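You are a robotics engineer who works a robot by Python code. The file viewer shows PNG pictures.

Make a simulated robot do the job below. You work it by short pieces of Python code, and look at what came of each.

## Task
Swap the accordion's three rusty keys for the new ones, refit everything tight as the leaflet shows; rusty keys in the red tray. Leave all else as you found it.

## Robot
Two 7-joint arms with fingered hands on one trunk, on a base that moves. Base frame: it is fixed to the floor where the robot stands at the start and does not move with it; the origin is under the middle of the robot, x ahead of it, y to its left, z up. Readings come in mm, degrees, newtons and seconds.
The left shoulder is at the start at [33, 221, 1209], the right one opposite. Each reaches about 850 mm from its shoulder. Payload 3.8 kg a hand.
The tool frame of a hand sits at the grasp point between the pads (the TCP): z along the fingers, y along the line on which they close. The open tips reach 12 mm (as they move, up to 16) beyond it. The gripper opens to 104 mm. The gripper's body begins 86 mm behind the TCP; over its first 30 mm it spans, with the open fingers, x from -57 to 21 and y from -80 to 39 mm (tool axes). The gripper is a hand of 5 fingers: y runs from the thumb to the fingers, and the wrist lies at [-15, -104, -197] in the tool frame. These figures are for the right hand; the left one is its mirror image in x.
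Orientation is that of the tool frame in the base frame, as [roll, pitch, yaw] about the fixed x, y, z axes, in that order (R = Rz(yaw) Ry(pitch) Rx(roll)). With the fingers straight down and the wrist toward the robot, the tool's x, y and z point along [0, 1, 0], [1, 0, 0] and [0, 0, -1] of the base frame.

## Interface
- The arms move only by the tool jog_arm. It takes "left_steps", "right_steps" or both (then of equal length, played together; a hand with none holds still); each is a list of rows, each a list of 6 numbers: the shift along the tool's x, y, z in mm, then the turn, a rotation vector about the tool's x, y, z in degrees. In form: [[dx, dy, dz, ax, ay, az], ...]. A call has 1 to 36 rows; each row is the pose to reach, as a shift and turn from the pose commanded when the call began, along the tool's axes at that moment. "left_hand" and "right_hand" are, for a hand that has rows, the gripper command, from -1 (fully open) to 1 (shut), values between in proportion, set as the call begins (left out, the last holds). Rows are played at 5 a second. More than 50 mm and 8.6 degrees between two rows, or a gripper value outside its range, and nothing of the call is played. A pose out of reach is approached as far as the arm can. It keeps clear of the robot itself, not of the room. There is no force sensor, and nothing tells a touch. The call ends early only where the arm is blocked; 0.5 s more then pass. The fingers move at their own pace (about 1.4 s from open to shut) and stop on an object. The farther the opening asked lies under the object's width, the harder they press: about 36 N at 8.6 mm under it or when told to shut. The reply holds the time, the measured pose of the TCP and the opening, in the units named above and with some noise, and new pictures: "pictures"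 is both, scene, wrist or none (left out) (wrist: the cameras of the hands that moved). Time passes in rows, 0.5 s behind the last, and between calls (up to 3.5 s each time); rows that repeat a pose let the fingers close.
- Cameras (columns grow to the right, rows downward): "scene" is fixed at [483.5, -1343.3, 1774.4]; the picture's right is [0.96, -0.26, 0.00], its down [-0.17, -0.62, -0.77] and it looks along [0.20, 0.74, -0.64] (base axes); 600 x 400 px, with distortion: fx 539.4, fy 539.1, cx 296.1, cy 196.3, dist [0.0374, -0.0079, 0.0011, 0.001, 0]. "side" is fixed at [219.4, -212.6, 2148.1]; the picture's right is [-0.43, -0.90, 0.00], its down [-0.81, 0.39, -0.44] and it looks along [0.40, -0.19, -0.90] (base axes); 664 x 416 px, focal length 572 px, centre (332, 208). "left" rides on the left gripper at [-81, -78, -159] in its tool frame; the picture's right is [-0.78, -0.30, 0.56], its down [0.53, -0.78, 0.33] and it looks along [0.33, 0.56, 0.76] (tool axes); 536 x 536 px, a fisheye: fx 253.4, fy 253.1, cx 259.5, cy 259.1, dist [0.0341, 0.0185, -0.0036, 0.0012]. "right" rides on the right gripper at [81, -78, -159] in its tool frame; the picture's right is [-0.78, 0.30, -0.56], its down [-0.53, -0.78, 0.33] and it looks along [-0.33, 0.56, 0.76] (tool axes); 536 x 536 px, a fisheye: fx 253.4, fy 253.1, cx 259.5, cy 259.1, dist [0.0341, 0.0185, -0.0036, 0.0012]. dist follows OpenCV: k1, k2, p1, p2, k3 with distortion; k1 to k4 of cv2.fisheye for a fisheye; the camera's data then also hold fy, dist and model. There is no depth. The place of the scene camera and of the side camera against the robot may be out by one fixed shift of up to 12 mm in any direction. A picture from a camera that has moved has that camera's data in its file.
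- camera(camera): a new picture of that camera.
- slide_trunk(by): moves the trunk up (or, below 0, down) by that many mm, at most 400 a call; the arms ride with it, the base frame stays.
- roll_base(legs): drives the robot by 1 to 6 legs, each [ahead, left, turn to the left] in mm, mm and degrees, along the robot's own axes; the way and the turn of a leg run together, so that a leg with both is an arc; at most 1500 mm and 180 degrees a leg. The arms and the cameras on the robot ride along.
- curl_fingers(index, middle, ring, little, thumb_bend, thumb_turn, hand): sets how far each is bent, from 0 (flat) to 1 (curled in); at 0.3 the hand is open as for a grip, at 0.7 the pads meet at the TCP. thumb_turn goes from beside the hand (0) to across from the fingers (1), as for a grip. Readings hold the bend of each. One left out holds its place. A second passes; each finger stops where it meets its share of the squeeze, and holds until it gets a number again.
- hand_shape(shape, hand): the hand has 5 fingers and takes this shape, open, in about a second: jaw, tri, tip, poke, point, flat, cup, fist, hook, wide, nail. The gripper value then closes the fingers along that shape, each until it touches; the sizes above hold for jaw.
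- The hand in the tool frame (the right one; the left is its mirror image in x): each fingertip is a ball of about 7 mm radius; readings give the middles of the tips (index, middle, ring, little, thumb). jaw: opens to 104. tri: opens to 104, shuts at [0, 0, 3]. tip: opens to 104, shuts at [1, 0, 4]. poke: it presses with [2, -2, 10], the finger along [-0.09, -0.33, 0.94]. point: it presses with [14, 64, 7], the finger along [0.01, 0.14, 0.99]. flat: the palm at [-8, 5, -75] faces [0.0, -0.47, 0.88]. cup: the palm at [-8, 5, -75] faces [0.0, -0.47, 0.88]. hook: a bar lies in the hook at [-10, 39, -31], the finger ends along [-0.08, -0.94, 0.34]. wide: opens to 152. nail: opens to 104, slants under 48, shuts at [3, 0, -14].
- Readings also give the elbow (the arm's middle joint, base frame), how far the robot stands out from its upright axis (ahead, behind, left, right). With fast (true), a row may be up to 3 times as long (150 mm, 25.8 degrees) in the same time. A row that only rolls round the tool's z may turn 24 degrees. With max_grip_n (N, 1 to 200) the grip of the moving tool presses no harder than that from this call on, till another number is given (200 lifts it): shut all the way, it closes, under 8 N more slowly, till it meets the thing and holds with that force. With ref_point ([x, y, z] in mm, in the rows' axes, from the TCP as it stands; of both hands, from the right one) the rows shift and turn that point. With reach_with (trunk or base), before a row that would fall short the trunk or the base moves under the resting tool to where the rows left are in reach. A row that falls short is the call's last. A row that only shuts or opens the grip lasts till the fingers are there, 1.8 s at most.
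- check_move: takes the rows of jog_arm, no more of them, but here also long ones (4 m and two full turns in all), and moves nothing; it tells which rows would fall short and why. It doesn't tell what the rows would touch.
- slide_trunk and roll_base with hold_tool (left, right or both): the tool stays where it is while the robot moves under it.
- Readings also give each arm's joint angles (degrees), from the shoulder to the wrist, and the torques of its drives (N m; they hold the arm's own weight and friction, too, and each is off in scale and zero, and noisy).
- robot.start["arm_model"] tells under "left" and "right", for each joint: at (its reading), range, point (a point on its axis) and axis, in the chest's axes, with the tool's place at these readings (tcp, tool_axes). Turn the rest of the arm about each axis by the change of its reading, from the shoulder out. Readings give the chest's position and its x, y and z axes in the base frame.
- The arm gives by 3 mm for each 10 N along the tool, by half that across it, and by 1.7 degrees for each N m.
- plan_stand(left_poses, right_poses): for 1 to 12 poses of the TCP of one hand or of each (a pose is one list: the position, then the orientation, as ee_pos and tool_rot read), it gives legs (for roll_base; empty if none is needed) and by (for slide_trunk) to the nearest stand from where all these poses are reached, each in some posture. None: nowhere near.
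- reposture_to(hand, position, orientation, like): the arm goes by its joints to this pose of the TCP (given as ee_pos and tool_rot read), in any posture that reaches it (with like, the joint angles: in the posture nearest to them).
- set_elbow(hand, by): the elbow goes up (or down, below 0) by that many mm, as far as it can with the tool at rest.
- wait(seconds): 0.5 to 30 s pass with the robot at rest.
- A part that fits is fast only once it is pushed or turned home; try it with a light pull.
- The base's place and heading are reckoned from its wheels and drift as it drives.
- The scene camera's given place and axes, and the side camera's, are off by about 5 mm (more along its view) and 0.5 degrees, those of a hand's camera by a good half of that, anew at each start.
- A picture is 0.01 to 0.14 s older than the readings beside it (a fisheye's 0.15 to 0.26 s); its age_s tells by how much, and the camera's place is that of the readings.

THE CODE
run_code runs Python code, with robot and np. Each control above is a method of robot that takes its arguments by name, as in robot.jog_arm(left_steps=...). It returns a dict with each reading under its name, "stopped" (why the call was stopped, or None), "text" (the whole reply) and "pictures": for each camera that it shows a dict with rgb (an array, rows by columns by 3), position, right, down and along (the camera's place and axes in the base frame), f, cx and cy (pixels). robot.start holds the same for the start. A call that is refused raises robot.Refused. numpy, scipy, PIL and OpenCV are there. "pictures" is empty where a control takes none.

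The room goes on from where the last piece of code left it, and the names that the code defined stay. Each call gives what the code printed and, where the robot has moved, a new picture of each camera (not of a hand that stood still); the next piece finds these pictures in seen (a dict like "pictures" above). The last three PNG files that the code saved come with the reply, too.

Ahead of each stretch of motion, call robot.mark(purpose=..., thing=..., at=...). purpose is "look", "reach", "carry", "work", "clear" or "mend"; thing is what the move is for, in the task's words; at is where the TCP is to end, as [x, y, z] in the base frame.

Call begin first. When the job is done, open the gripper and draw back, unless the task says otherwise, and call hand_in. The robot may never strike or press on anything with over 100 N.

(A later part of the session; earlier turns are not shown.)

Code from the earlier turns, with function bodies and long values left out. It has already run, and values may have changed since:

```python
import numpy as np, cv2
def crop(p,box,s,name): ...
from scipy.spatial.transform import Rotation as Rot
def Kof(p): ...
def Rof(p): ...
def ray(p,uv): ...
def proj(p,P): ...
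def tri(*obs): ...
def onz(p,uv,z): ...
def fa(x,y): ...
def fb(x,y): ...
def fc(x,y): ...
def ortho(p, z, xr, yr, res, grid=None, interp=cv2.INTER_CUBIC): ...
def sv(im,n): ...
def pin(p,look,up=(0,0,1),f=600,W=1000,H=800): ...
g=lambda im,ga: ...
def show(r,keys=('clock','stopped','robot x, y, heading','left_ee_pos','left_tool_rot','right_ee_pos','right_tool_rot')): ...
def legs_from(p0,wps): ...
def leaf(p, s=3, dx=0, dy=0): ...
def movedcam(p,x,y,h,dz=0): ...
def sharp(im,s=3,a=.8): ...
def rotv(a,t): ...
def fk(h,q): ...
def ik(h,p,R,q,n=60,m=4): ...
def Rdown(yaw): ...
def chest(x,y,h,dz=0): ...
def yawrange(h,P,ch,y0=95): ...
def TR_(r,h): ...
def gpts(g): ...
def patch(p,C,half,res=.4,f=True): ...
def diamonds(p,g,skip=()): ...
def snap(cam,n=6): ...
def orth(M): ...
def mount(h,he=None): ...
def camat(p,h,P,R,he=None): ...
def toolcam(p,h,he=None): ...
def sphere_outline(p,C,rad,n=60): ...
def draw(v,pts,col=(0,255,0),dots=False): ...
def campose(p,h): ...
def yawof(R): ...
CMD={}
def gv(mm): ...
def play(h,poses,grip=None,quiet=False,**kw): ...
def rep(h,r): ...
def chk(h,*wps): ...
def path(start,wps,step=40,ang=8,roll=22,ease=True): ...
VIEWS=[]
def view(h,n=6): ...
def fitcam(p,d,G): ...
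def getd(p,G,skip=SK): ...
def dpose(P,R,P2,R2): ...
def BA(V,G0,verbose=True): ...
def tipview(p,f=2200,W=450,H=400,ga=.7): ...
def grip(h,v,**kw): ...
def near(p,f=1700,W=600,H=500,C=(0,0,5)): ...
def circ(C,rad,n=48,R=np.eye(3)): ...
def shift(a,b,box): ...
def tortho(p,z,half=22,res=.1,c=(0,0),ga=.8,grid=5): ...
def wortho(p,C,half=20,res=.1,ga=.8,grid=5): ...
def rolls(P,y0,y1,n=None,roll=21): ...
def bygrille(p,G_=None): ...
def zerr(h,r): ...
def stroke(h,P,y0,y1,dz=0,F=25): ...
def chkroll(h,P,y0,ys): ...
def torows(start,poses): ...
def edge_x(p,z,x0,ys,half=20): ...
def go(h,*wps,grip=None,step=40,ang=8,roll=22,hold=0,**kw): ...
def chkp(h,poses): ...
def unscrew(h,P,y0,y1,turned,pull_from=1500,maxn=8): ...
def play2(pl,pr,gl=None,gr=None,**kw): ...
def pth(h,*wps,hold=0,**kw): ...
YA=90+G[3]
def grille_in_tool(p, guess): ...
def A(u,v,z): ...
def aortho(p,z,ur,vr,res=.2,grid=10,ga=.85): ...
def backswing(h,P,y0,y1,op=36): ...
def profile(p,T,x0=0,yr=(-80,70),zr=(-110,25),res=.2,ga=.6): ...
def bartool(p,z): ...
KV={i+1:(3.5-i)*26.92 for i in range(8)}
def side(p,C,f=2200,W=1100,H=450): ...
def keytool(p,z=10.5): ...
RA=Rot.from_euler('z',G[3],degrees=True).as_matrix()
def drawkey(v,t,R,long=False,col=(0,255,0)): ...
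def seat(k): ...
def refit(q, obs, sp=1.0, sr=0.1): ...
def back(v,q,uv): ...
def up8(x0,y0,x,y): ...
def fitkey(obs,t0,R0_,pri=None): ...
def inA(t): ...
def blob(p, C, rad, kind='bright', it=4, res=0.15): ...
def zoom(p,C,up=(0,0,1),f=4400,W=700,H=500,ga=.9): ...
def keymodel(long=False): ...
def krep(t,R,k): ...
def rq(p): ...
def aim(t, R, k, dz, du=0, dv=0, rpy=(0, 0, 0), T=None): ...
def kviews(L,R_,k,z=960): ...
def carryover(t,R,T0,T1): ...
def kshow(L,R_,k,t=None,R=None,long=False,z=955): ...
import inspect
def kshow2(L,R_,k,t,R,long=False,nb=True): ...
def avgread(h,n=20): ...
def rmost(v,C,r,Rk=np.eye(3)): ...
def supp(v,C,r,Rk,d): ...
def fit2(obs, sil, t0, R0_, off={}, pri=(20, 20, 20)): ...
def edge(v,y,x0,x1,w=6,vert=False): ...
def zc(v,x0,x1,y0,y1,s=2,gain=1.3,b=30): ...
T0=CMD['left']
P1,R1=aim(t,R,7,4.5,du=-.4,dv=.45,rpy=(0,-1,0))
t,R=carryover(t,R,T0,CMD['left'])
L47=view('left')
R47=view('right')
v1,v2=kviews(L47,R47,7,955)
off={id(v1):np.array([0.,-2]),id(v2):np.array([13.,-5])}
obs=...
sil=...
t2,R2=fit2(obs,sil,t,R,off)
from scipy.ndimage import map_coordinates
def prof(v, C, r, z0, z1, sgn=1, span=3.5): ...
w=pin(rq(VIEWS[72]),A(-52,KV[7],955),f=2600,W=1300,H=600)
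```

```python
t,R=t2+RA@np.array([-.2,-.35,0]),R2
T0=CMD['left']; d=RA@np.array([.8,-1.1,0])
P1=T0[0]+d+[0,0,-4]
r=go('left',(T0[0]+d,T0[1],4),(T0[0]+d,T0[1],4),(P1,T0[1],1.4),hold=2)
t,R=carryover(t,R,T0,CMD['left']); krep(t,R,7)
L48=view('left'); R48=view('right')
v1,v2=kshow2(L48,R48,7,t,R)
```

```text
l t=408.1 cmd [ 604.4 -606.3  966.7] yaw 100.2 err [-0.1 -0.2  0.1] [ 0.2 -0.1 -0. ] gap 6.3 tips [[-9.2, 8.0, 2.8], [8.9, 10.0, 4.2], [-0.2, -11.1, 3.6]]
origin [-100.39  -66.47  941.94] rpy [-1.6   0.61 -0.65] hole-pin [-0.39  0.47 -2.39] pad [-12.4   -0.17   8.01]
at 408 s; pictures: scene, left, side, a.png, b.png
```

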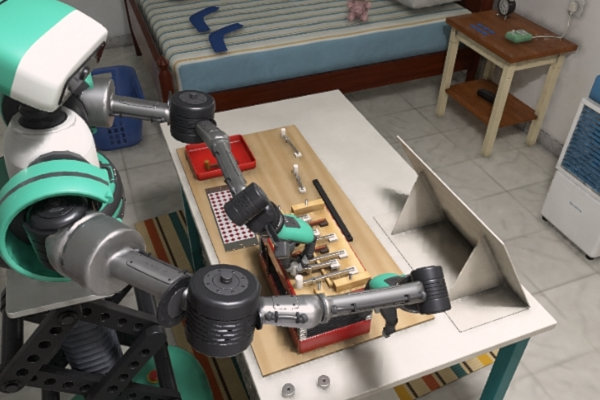

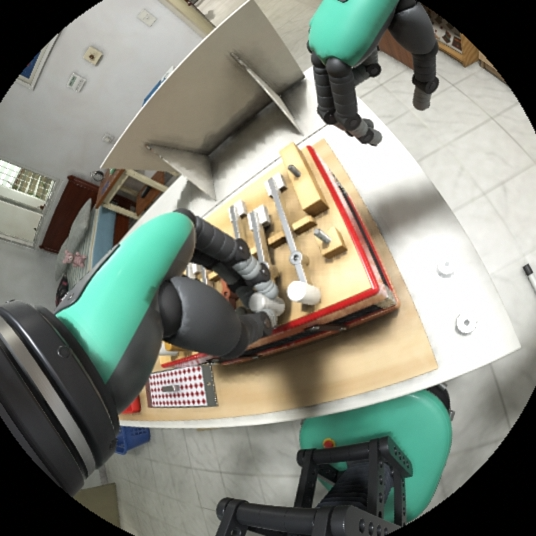

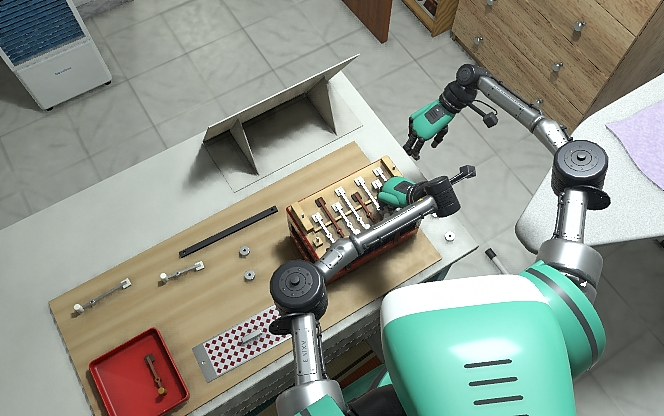

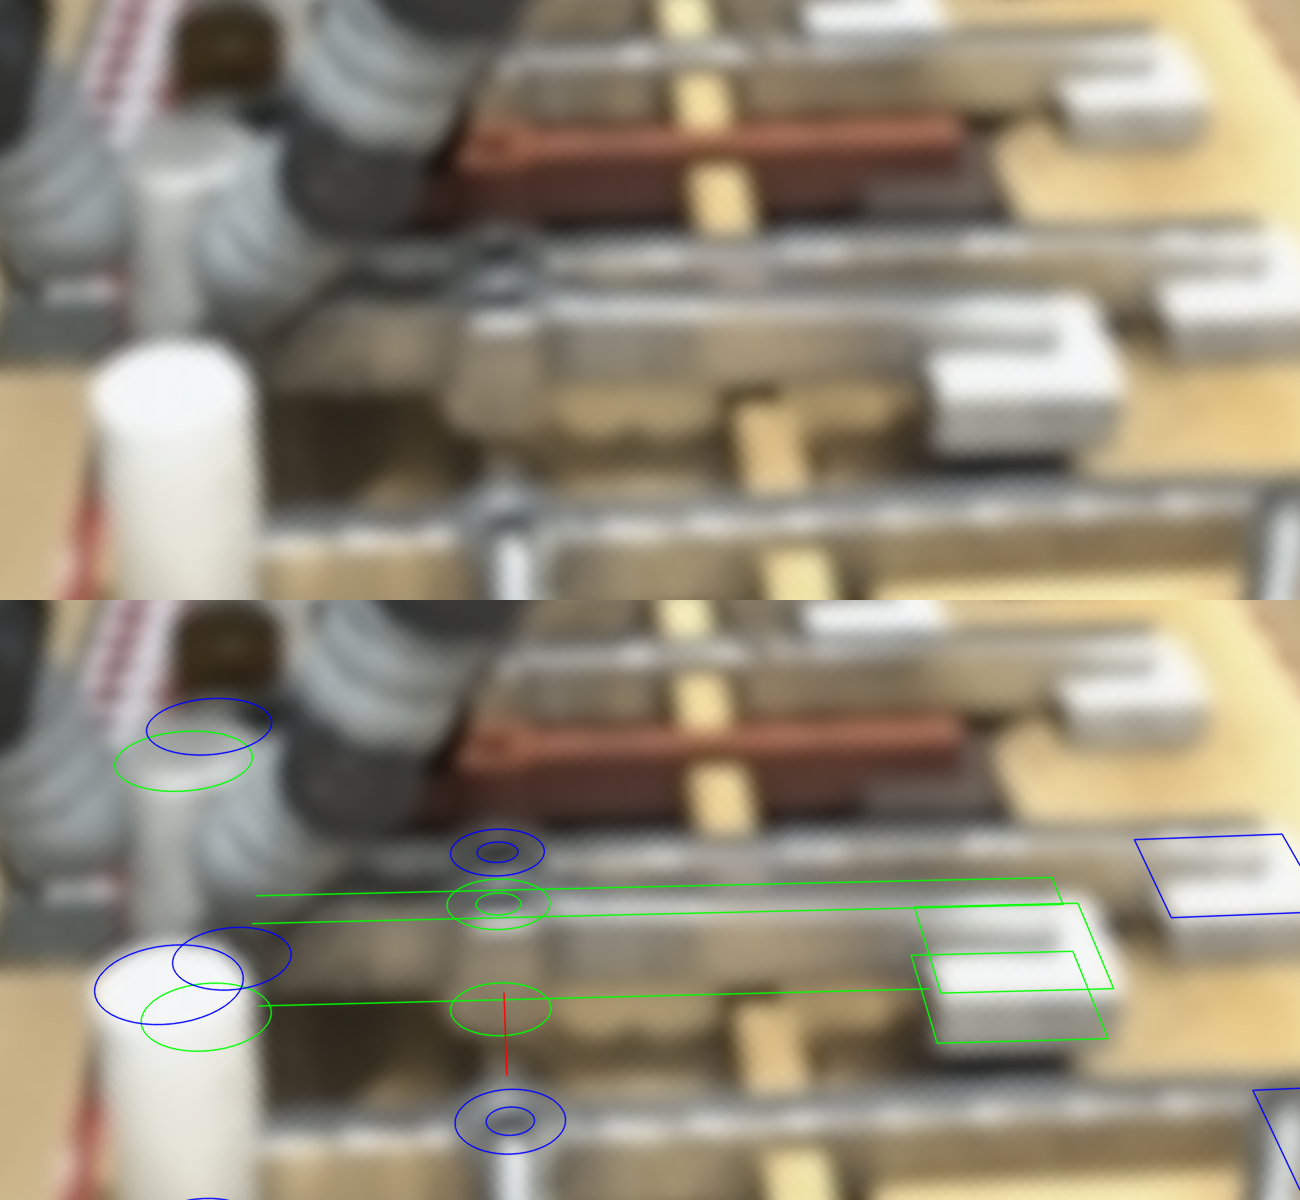

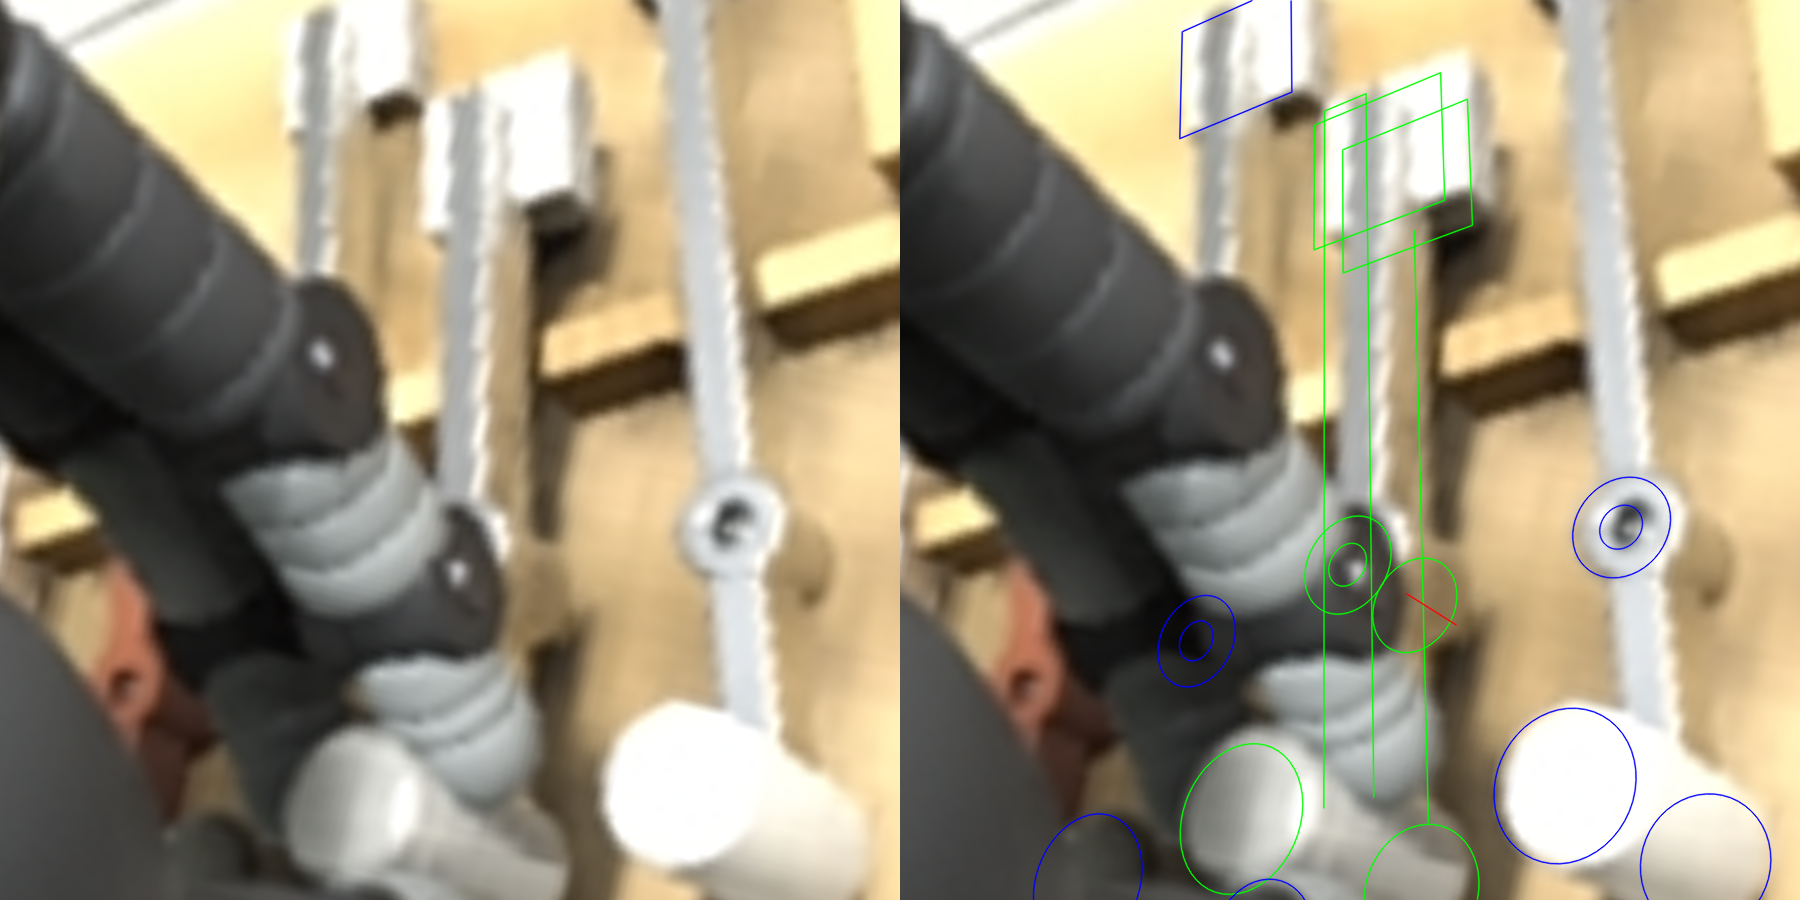

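```python
T0=CMD['left']
P1,R1=aim(t,R,7,-11.3,du=-.39,dv=.47,rpy=(-1,0,0.2))
robot.mark(purpose='work',thing='new short key',at=[float(x) for x in P1])
r=go('left',(P1,R1,2.3),hold=2)
t,R=carryover(t,R,T0,CMD['left']); krep(t,R,7)
L49=view('left'); R49=view('right')
v1,v2=kshow2(L49,R49,7,*seat(7))
```

```text
l t=409.6 cmd [ 604.2 -607.1  957.4] yaw 101.1 err [-0.3 -0.3 -0.4] [-0.1 -0.   0.1] gap 4.3 tips [[-7.9, 8.3, 4.1], [10.6, 9.6, 4.0], [-0.2, -11.1, 3.6]]
origin [-100.39  -66.94  932.7 ] rpy [-1.   0.   0.2] hole-pin [ -0.39   0.47 -11.3 ] pad [-12.39   0.67  -0.3 ]
at 410 s; pictures: scene, left, side, a.png, b.png
```

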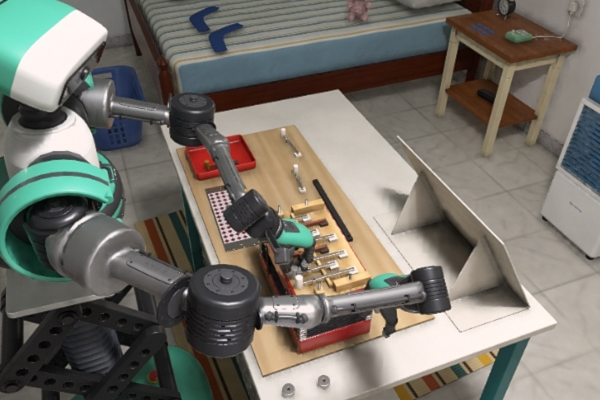

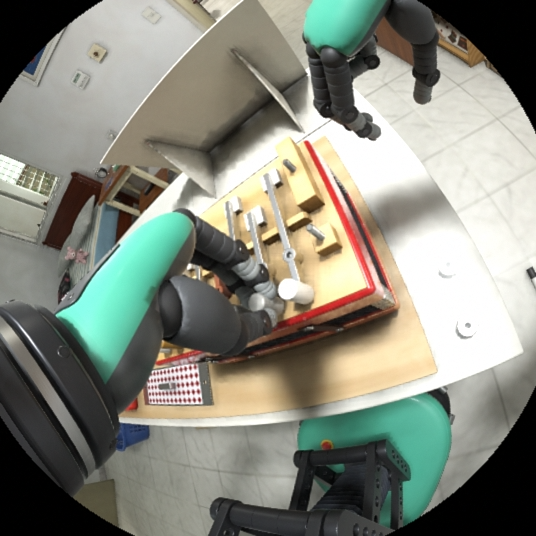

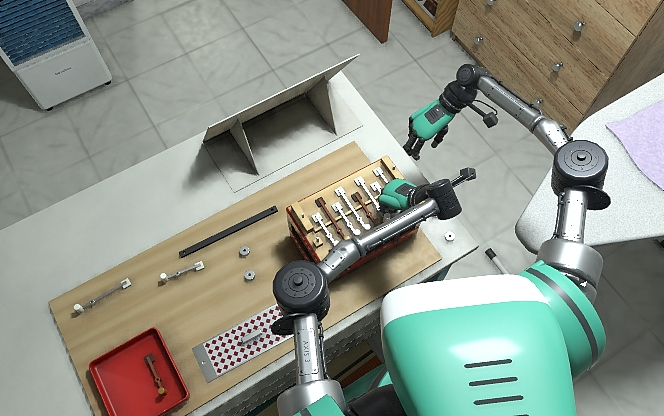

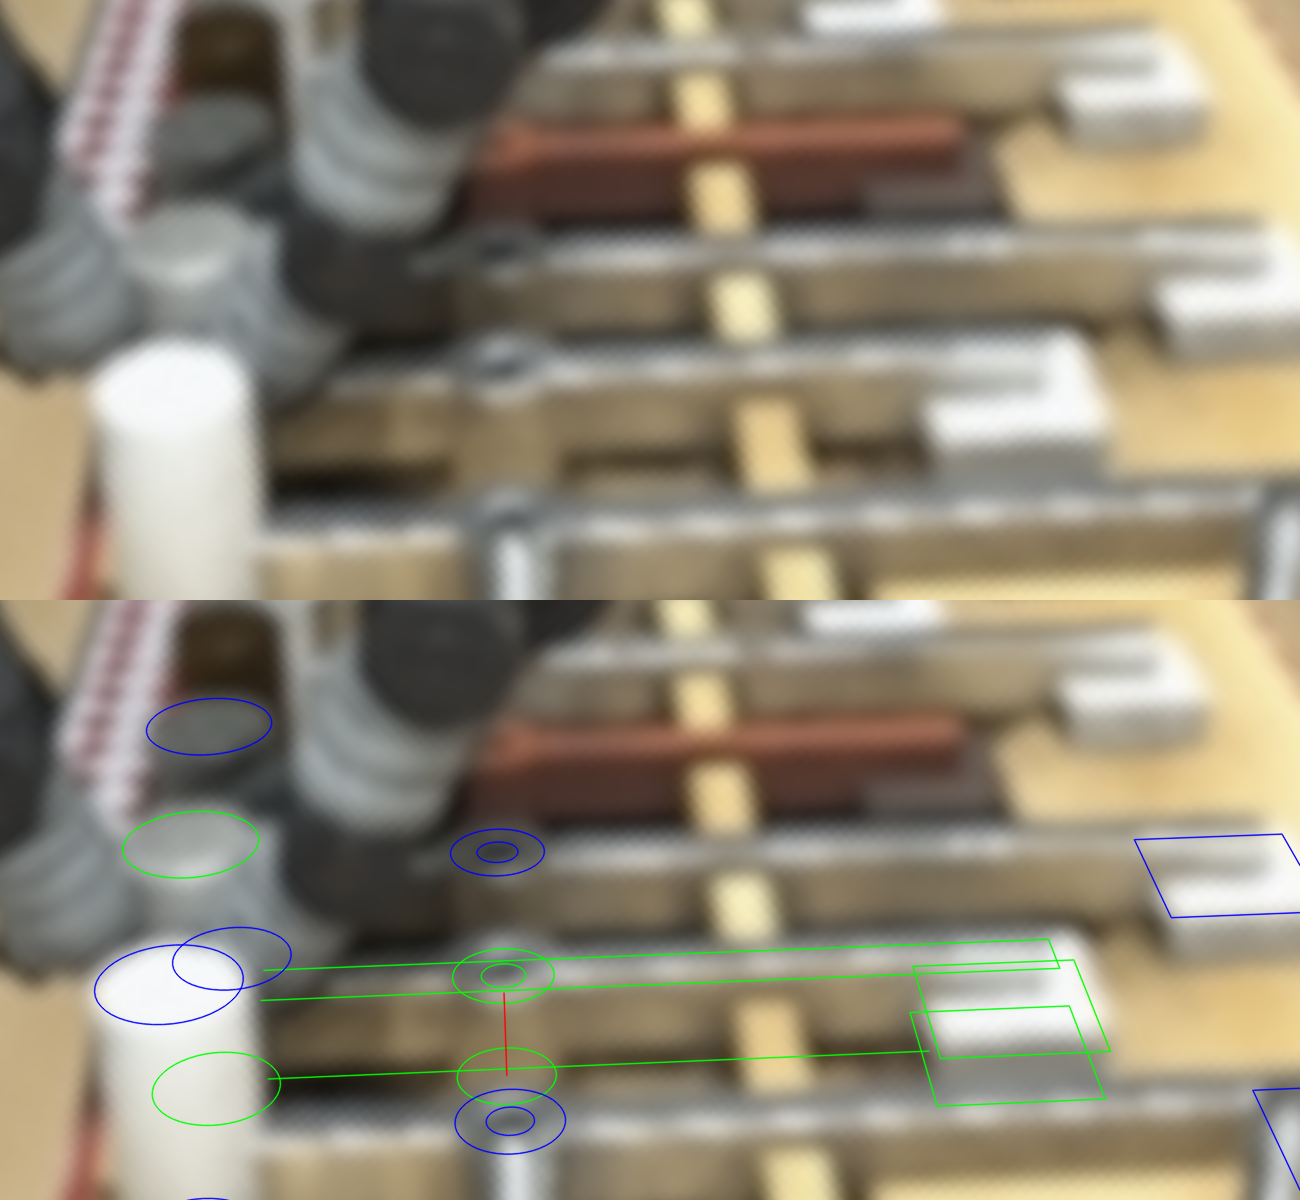

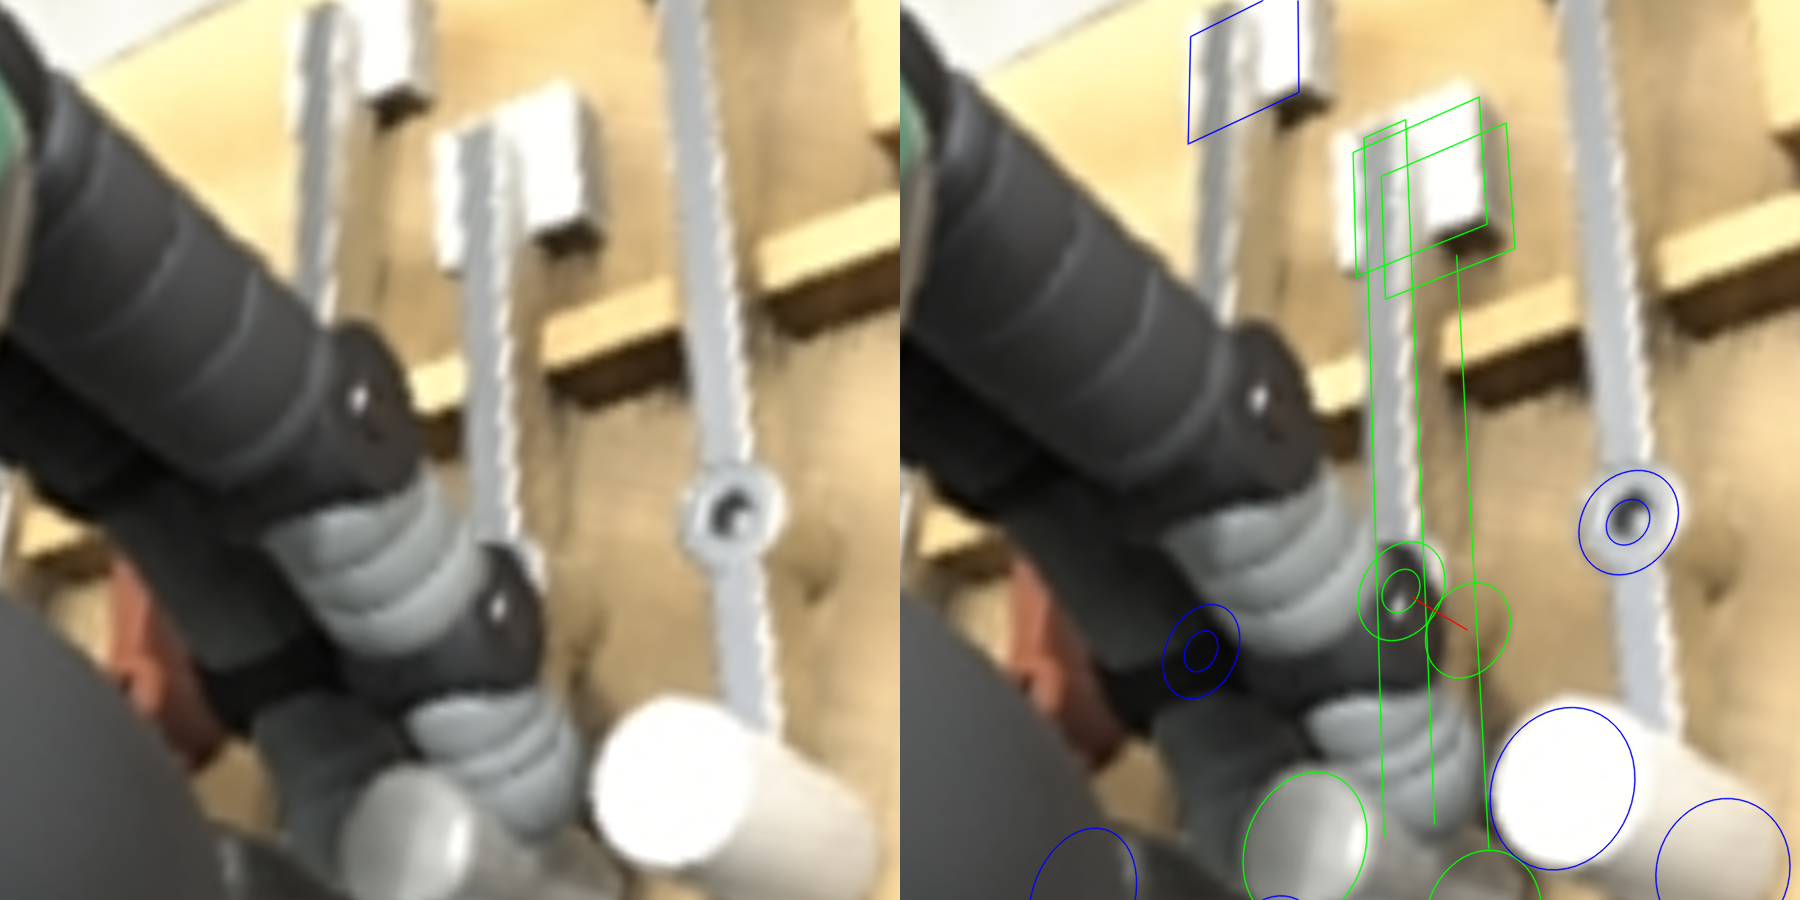

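```python
T0=CMD['left']
t_,R_=A(-100,KV[7]-.1,933.3),RA@Rot.from_euler('z',1.2,degrees=True).as_matrix()
P1,R1=aim(t_,R_,7,-12.2,du=0,dv=.5,rpy=(0,0,0))
r=go('left',(P1,R1,2.3))
robot.mark(purpose='clear',thing='new short key',at=[float(x) for x in P1+[0,0,24]])
r=grip('left',gv(25))
K5=A(-101,KV[5]-.3,957)
r=go('left',(P1+[0,0,24],R1,12))
robot.mark(purpose='reach',thing='rusty key',at=[float(x) for x in K5])
r=go('left',(K5+[0,0,23],YA,20),hold=1)
L50=view('left'); R50=view('right')
v1,v2=kshow2(L50,R50,7,*seat(7))
im=aortho(camat(L50,'left',*L50['cmd']),946,(-120,40),(-120,20),6)
```

```text
l t=410.1 cmd [ 604.2 -606.4  955.9] yaw 99.9 err [-0.4 -0.2 -0.4] [-0.2 -0.3  0.2] gap 4.3 tips [[-7.9, 8.3, 4.1], [10.6, 9.6, 4.0], [-0.2, -11.1, 3.6]]
l t=411.8 cmd [ 604.2 -606.4  955.9] yaw 99.9 err [-0.2 -0.2 -0.4] [-0.2 -0.3  0.3] gap 24.2 tips [[-8.7, 20.7, 4.0], [9.6, 18.3, 3.4], [0.8, -21.4, 3.9]]
l t=412.9 cmd [ 604.2 -606.4  979.9] yaw 99.9 err [-1.  -1.5 -0.9] [-0.2 -0.3  0.2] gap 23.6 tips [[-9.6, 20.2, 4.1], [9.6, 18.3, 3.4], [0.8, -21.4, 3.9]]
l t=414.0 cmd [ 604. -553.  980.] yaw 91.4 err [ 0.2 -1.8  0. ] [-0.2 -0.1  0.2] gap 23.6 tips [[-9.6, 20.2, 4.1], [9.6, 18.3, 3.4], [0.8, -21.4, 3.9]]
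at 414 s; pictures: scene, left, side, a.png, b.png
```

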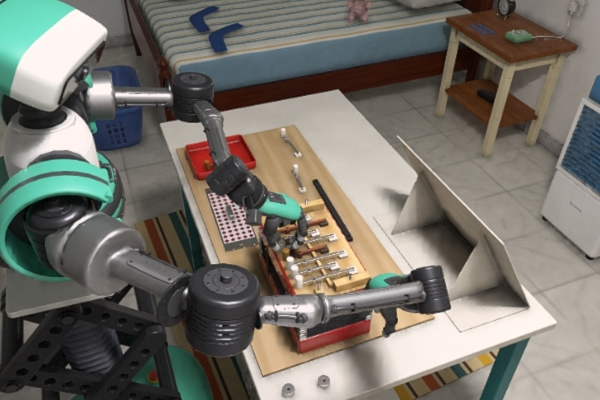

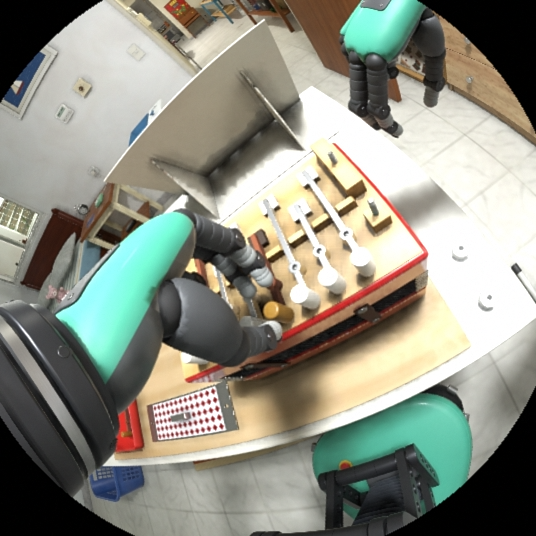

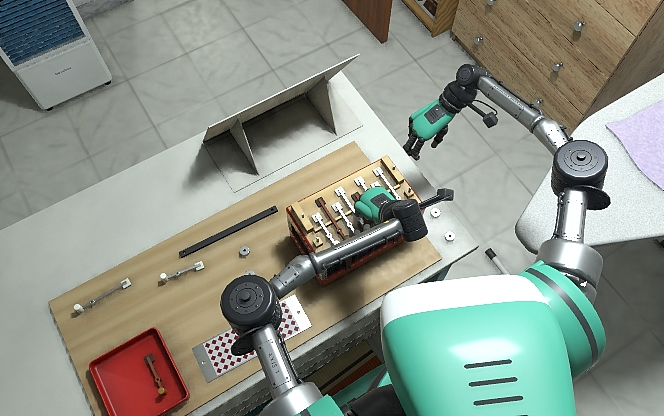

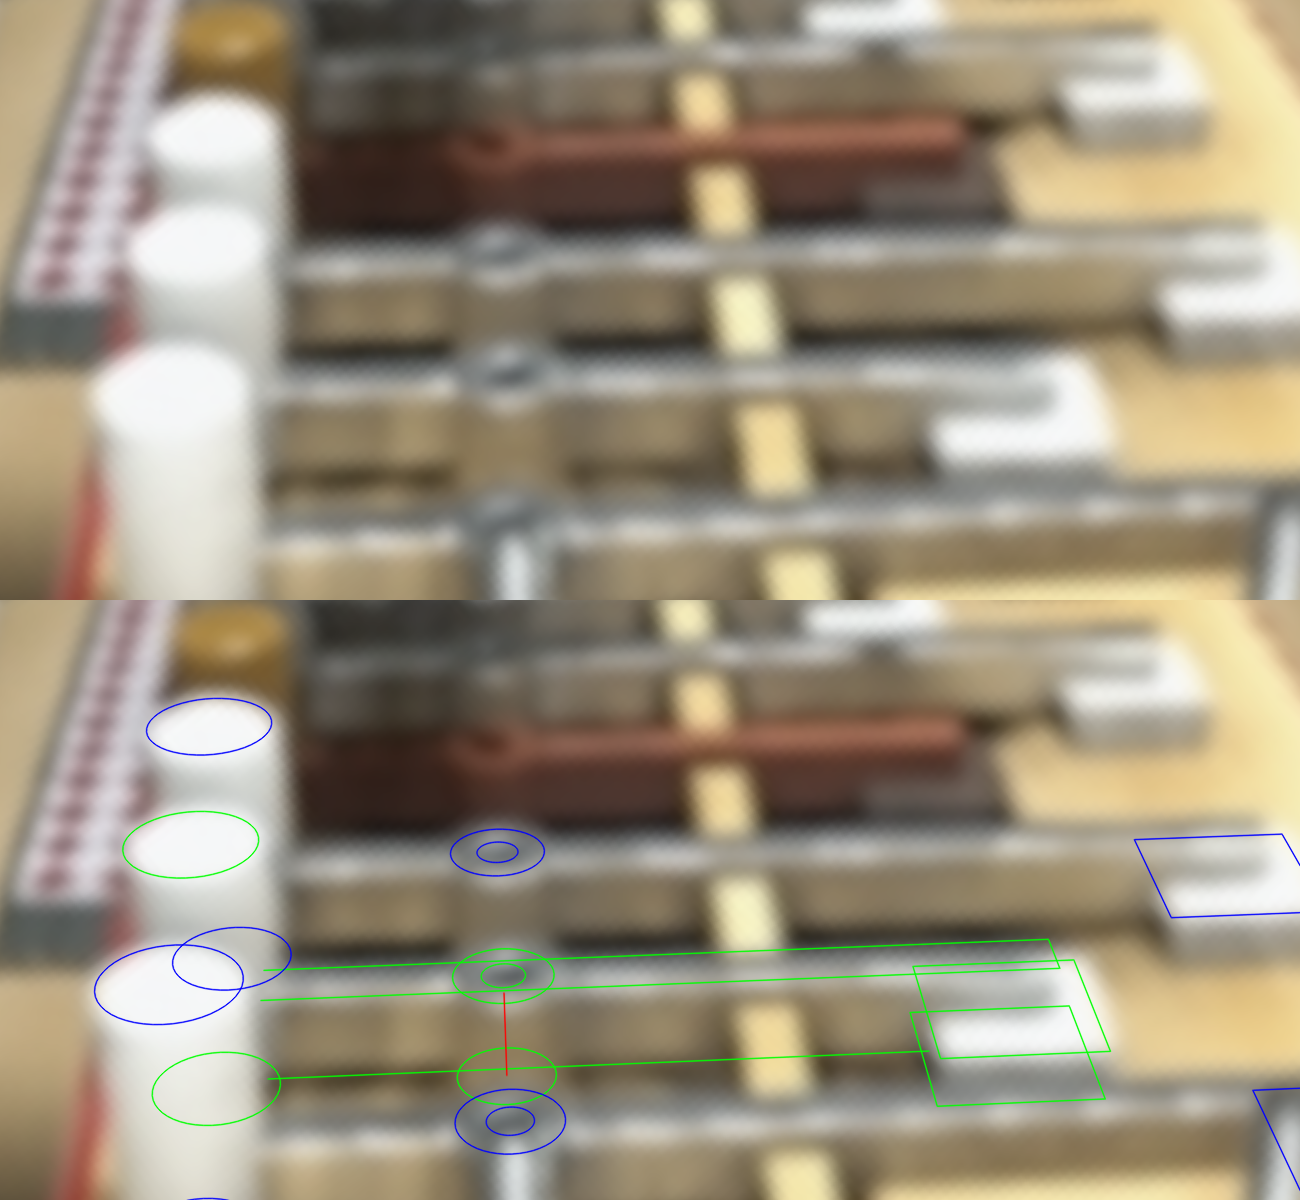

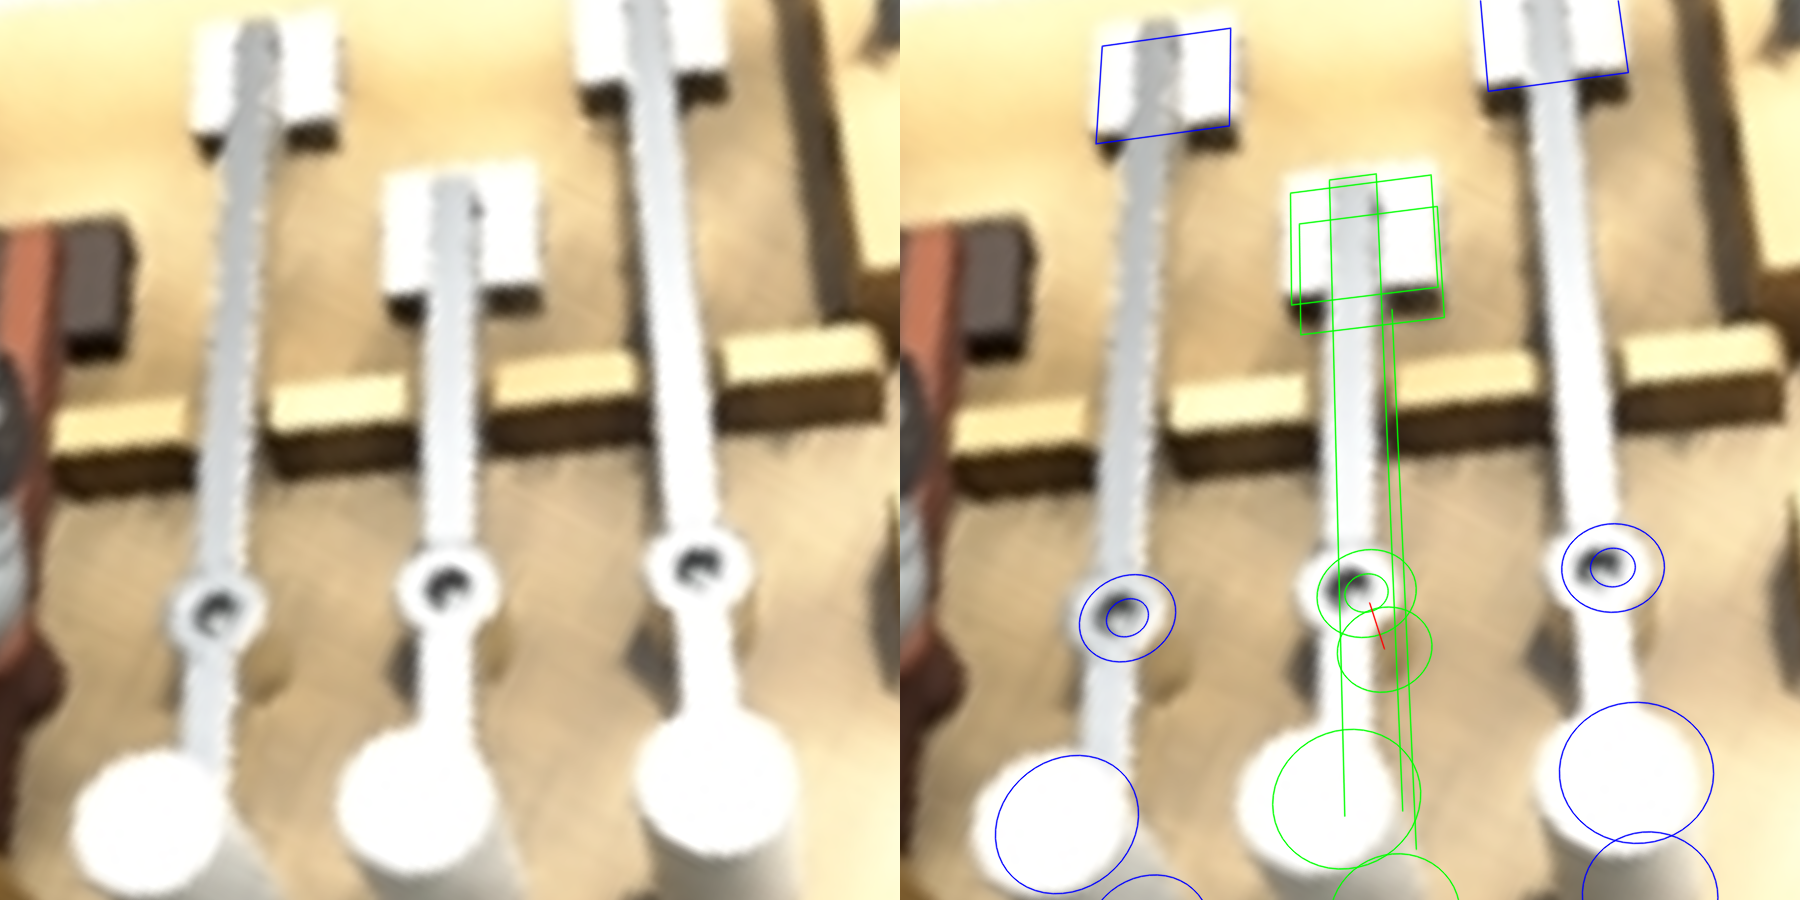

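```python
K5=A(-101,KV[5]+.3,957)
r=go('left',(K5,YA,10))
r=grip('left',1,max_grip_n=16)
robot.mark(purpose='carry',thing='rusty key',at=[535,85,802])
r=go('left',(K5+[0,0,14],YA,5),(K5+[0,0,45],YA,16),hold=1)
L51=view('left'); R51=view('right')
v1,v2=kshow2(L51,R51,5,*seat(5))
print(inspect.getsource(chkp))
for nm,ps in dict(k5=[(A(-68,KV[5],960),181.4),(A(-68,KV[5],944),181.4)],k2=[(A(-68,KV[2],944),181.4)],nk2=[(np.array([789,-96,783.]),85)],nk1=[(np.array([822,112,783.]),94)]).items():
    print(nm); chkp('left',ps)
```

```text
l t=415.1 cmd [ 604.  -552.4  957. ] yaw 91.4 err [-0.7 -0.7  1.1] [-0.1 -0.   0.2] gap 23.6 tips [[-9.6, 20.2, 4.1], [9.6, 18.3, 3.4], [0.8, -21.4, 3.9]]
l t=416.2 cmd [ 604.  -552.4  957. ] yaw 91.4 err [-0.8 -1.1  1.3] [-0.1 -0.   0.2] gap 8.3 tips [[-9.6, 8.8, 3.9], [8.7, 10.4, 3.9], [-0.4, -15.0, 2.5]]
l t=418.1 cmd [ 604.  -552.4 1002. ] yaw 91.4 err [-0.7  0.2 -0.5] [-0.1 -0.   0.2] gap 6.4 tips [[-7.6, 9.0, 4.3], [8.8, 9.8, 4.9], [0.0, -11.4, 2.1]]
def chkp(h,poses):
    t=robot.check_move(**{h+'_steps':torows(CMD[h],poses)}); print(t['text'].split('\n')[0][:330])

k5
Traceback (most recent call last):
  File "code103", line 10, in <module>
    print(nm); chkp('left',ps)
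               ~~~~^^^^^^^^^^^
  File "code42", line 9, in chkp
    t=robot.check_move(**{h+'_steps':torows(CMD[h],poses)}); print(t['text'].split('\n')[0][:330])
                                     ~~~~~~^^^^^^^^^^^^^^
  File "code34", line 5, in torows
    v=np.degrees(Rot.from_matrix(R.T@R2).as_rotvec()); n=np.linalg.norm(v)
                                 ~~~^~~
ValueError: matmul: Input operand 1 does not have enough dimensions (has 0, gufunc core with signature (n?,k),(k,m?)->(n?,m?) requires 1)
at 418 s; pictures: scene, left, side, a.png, b.png
```

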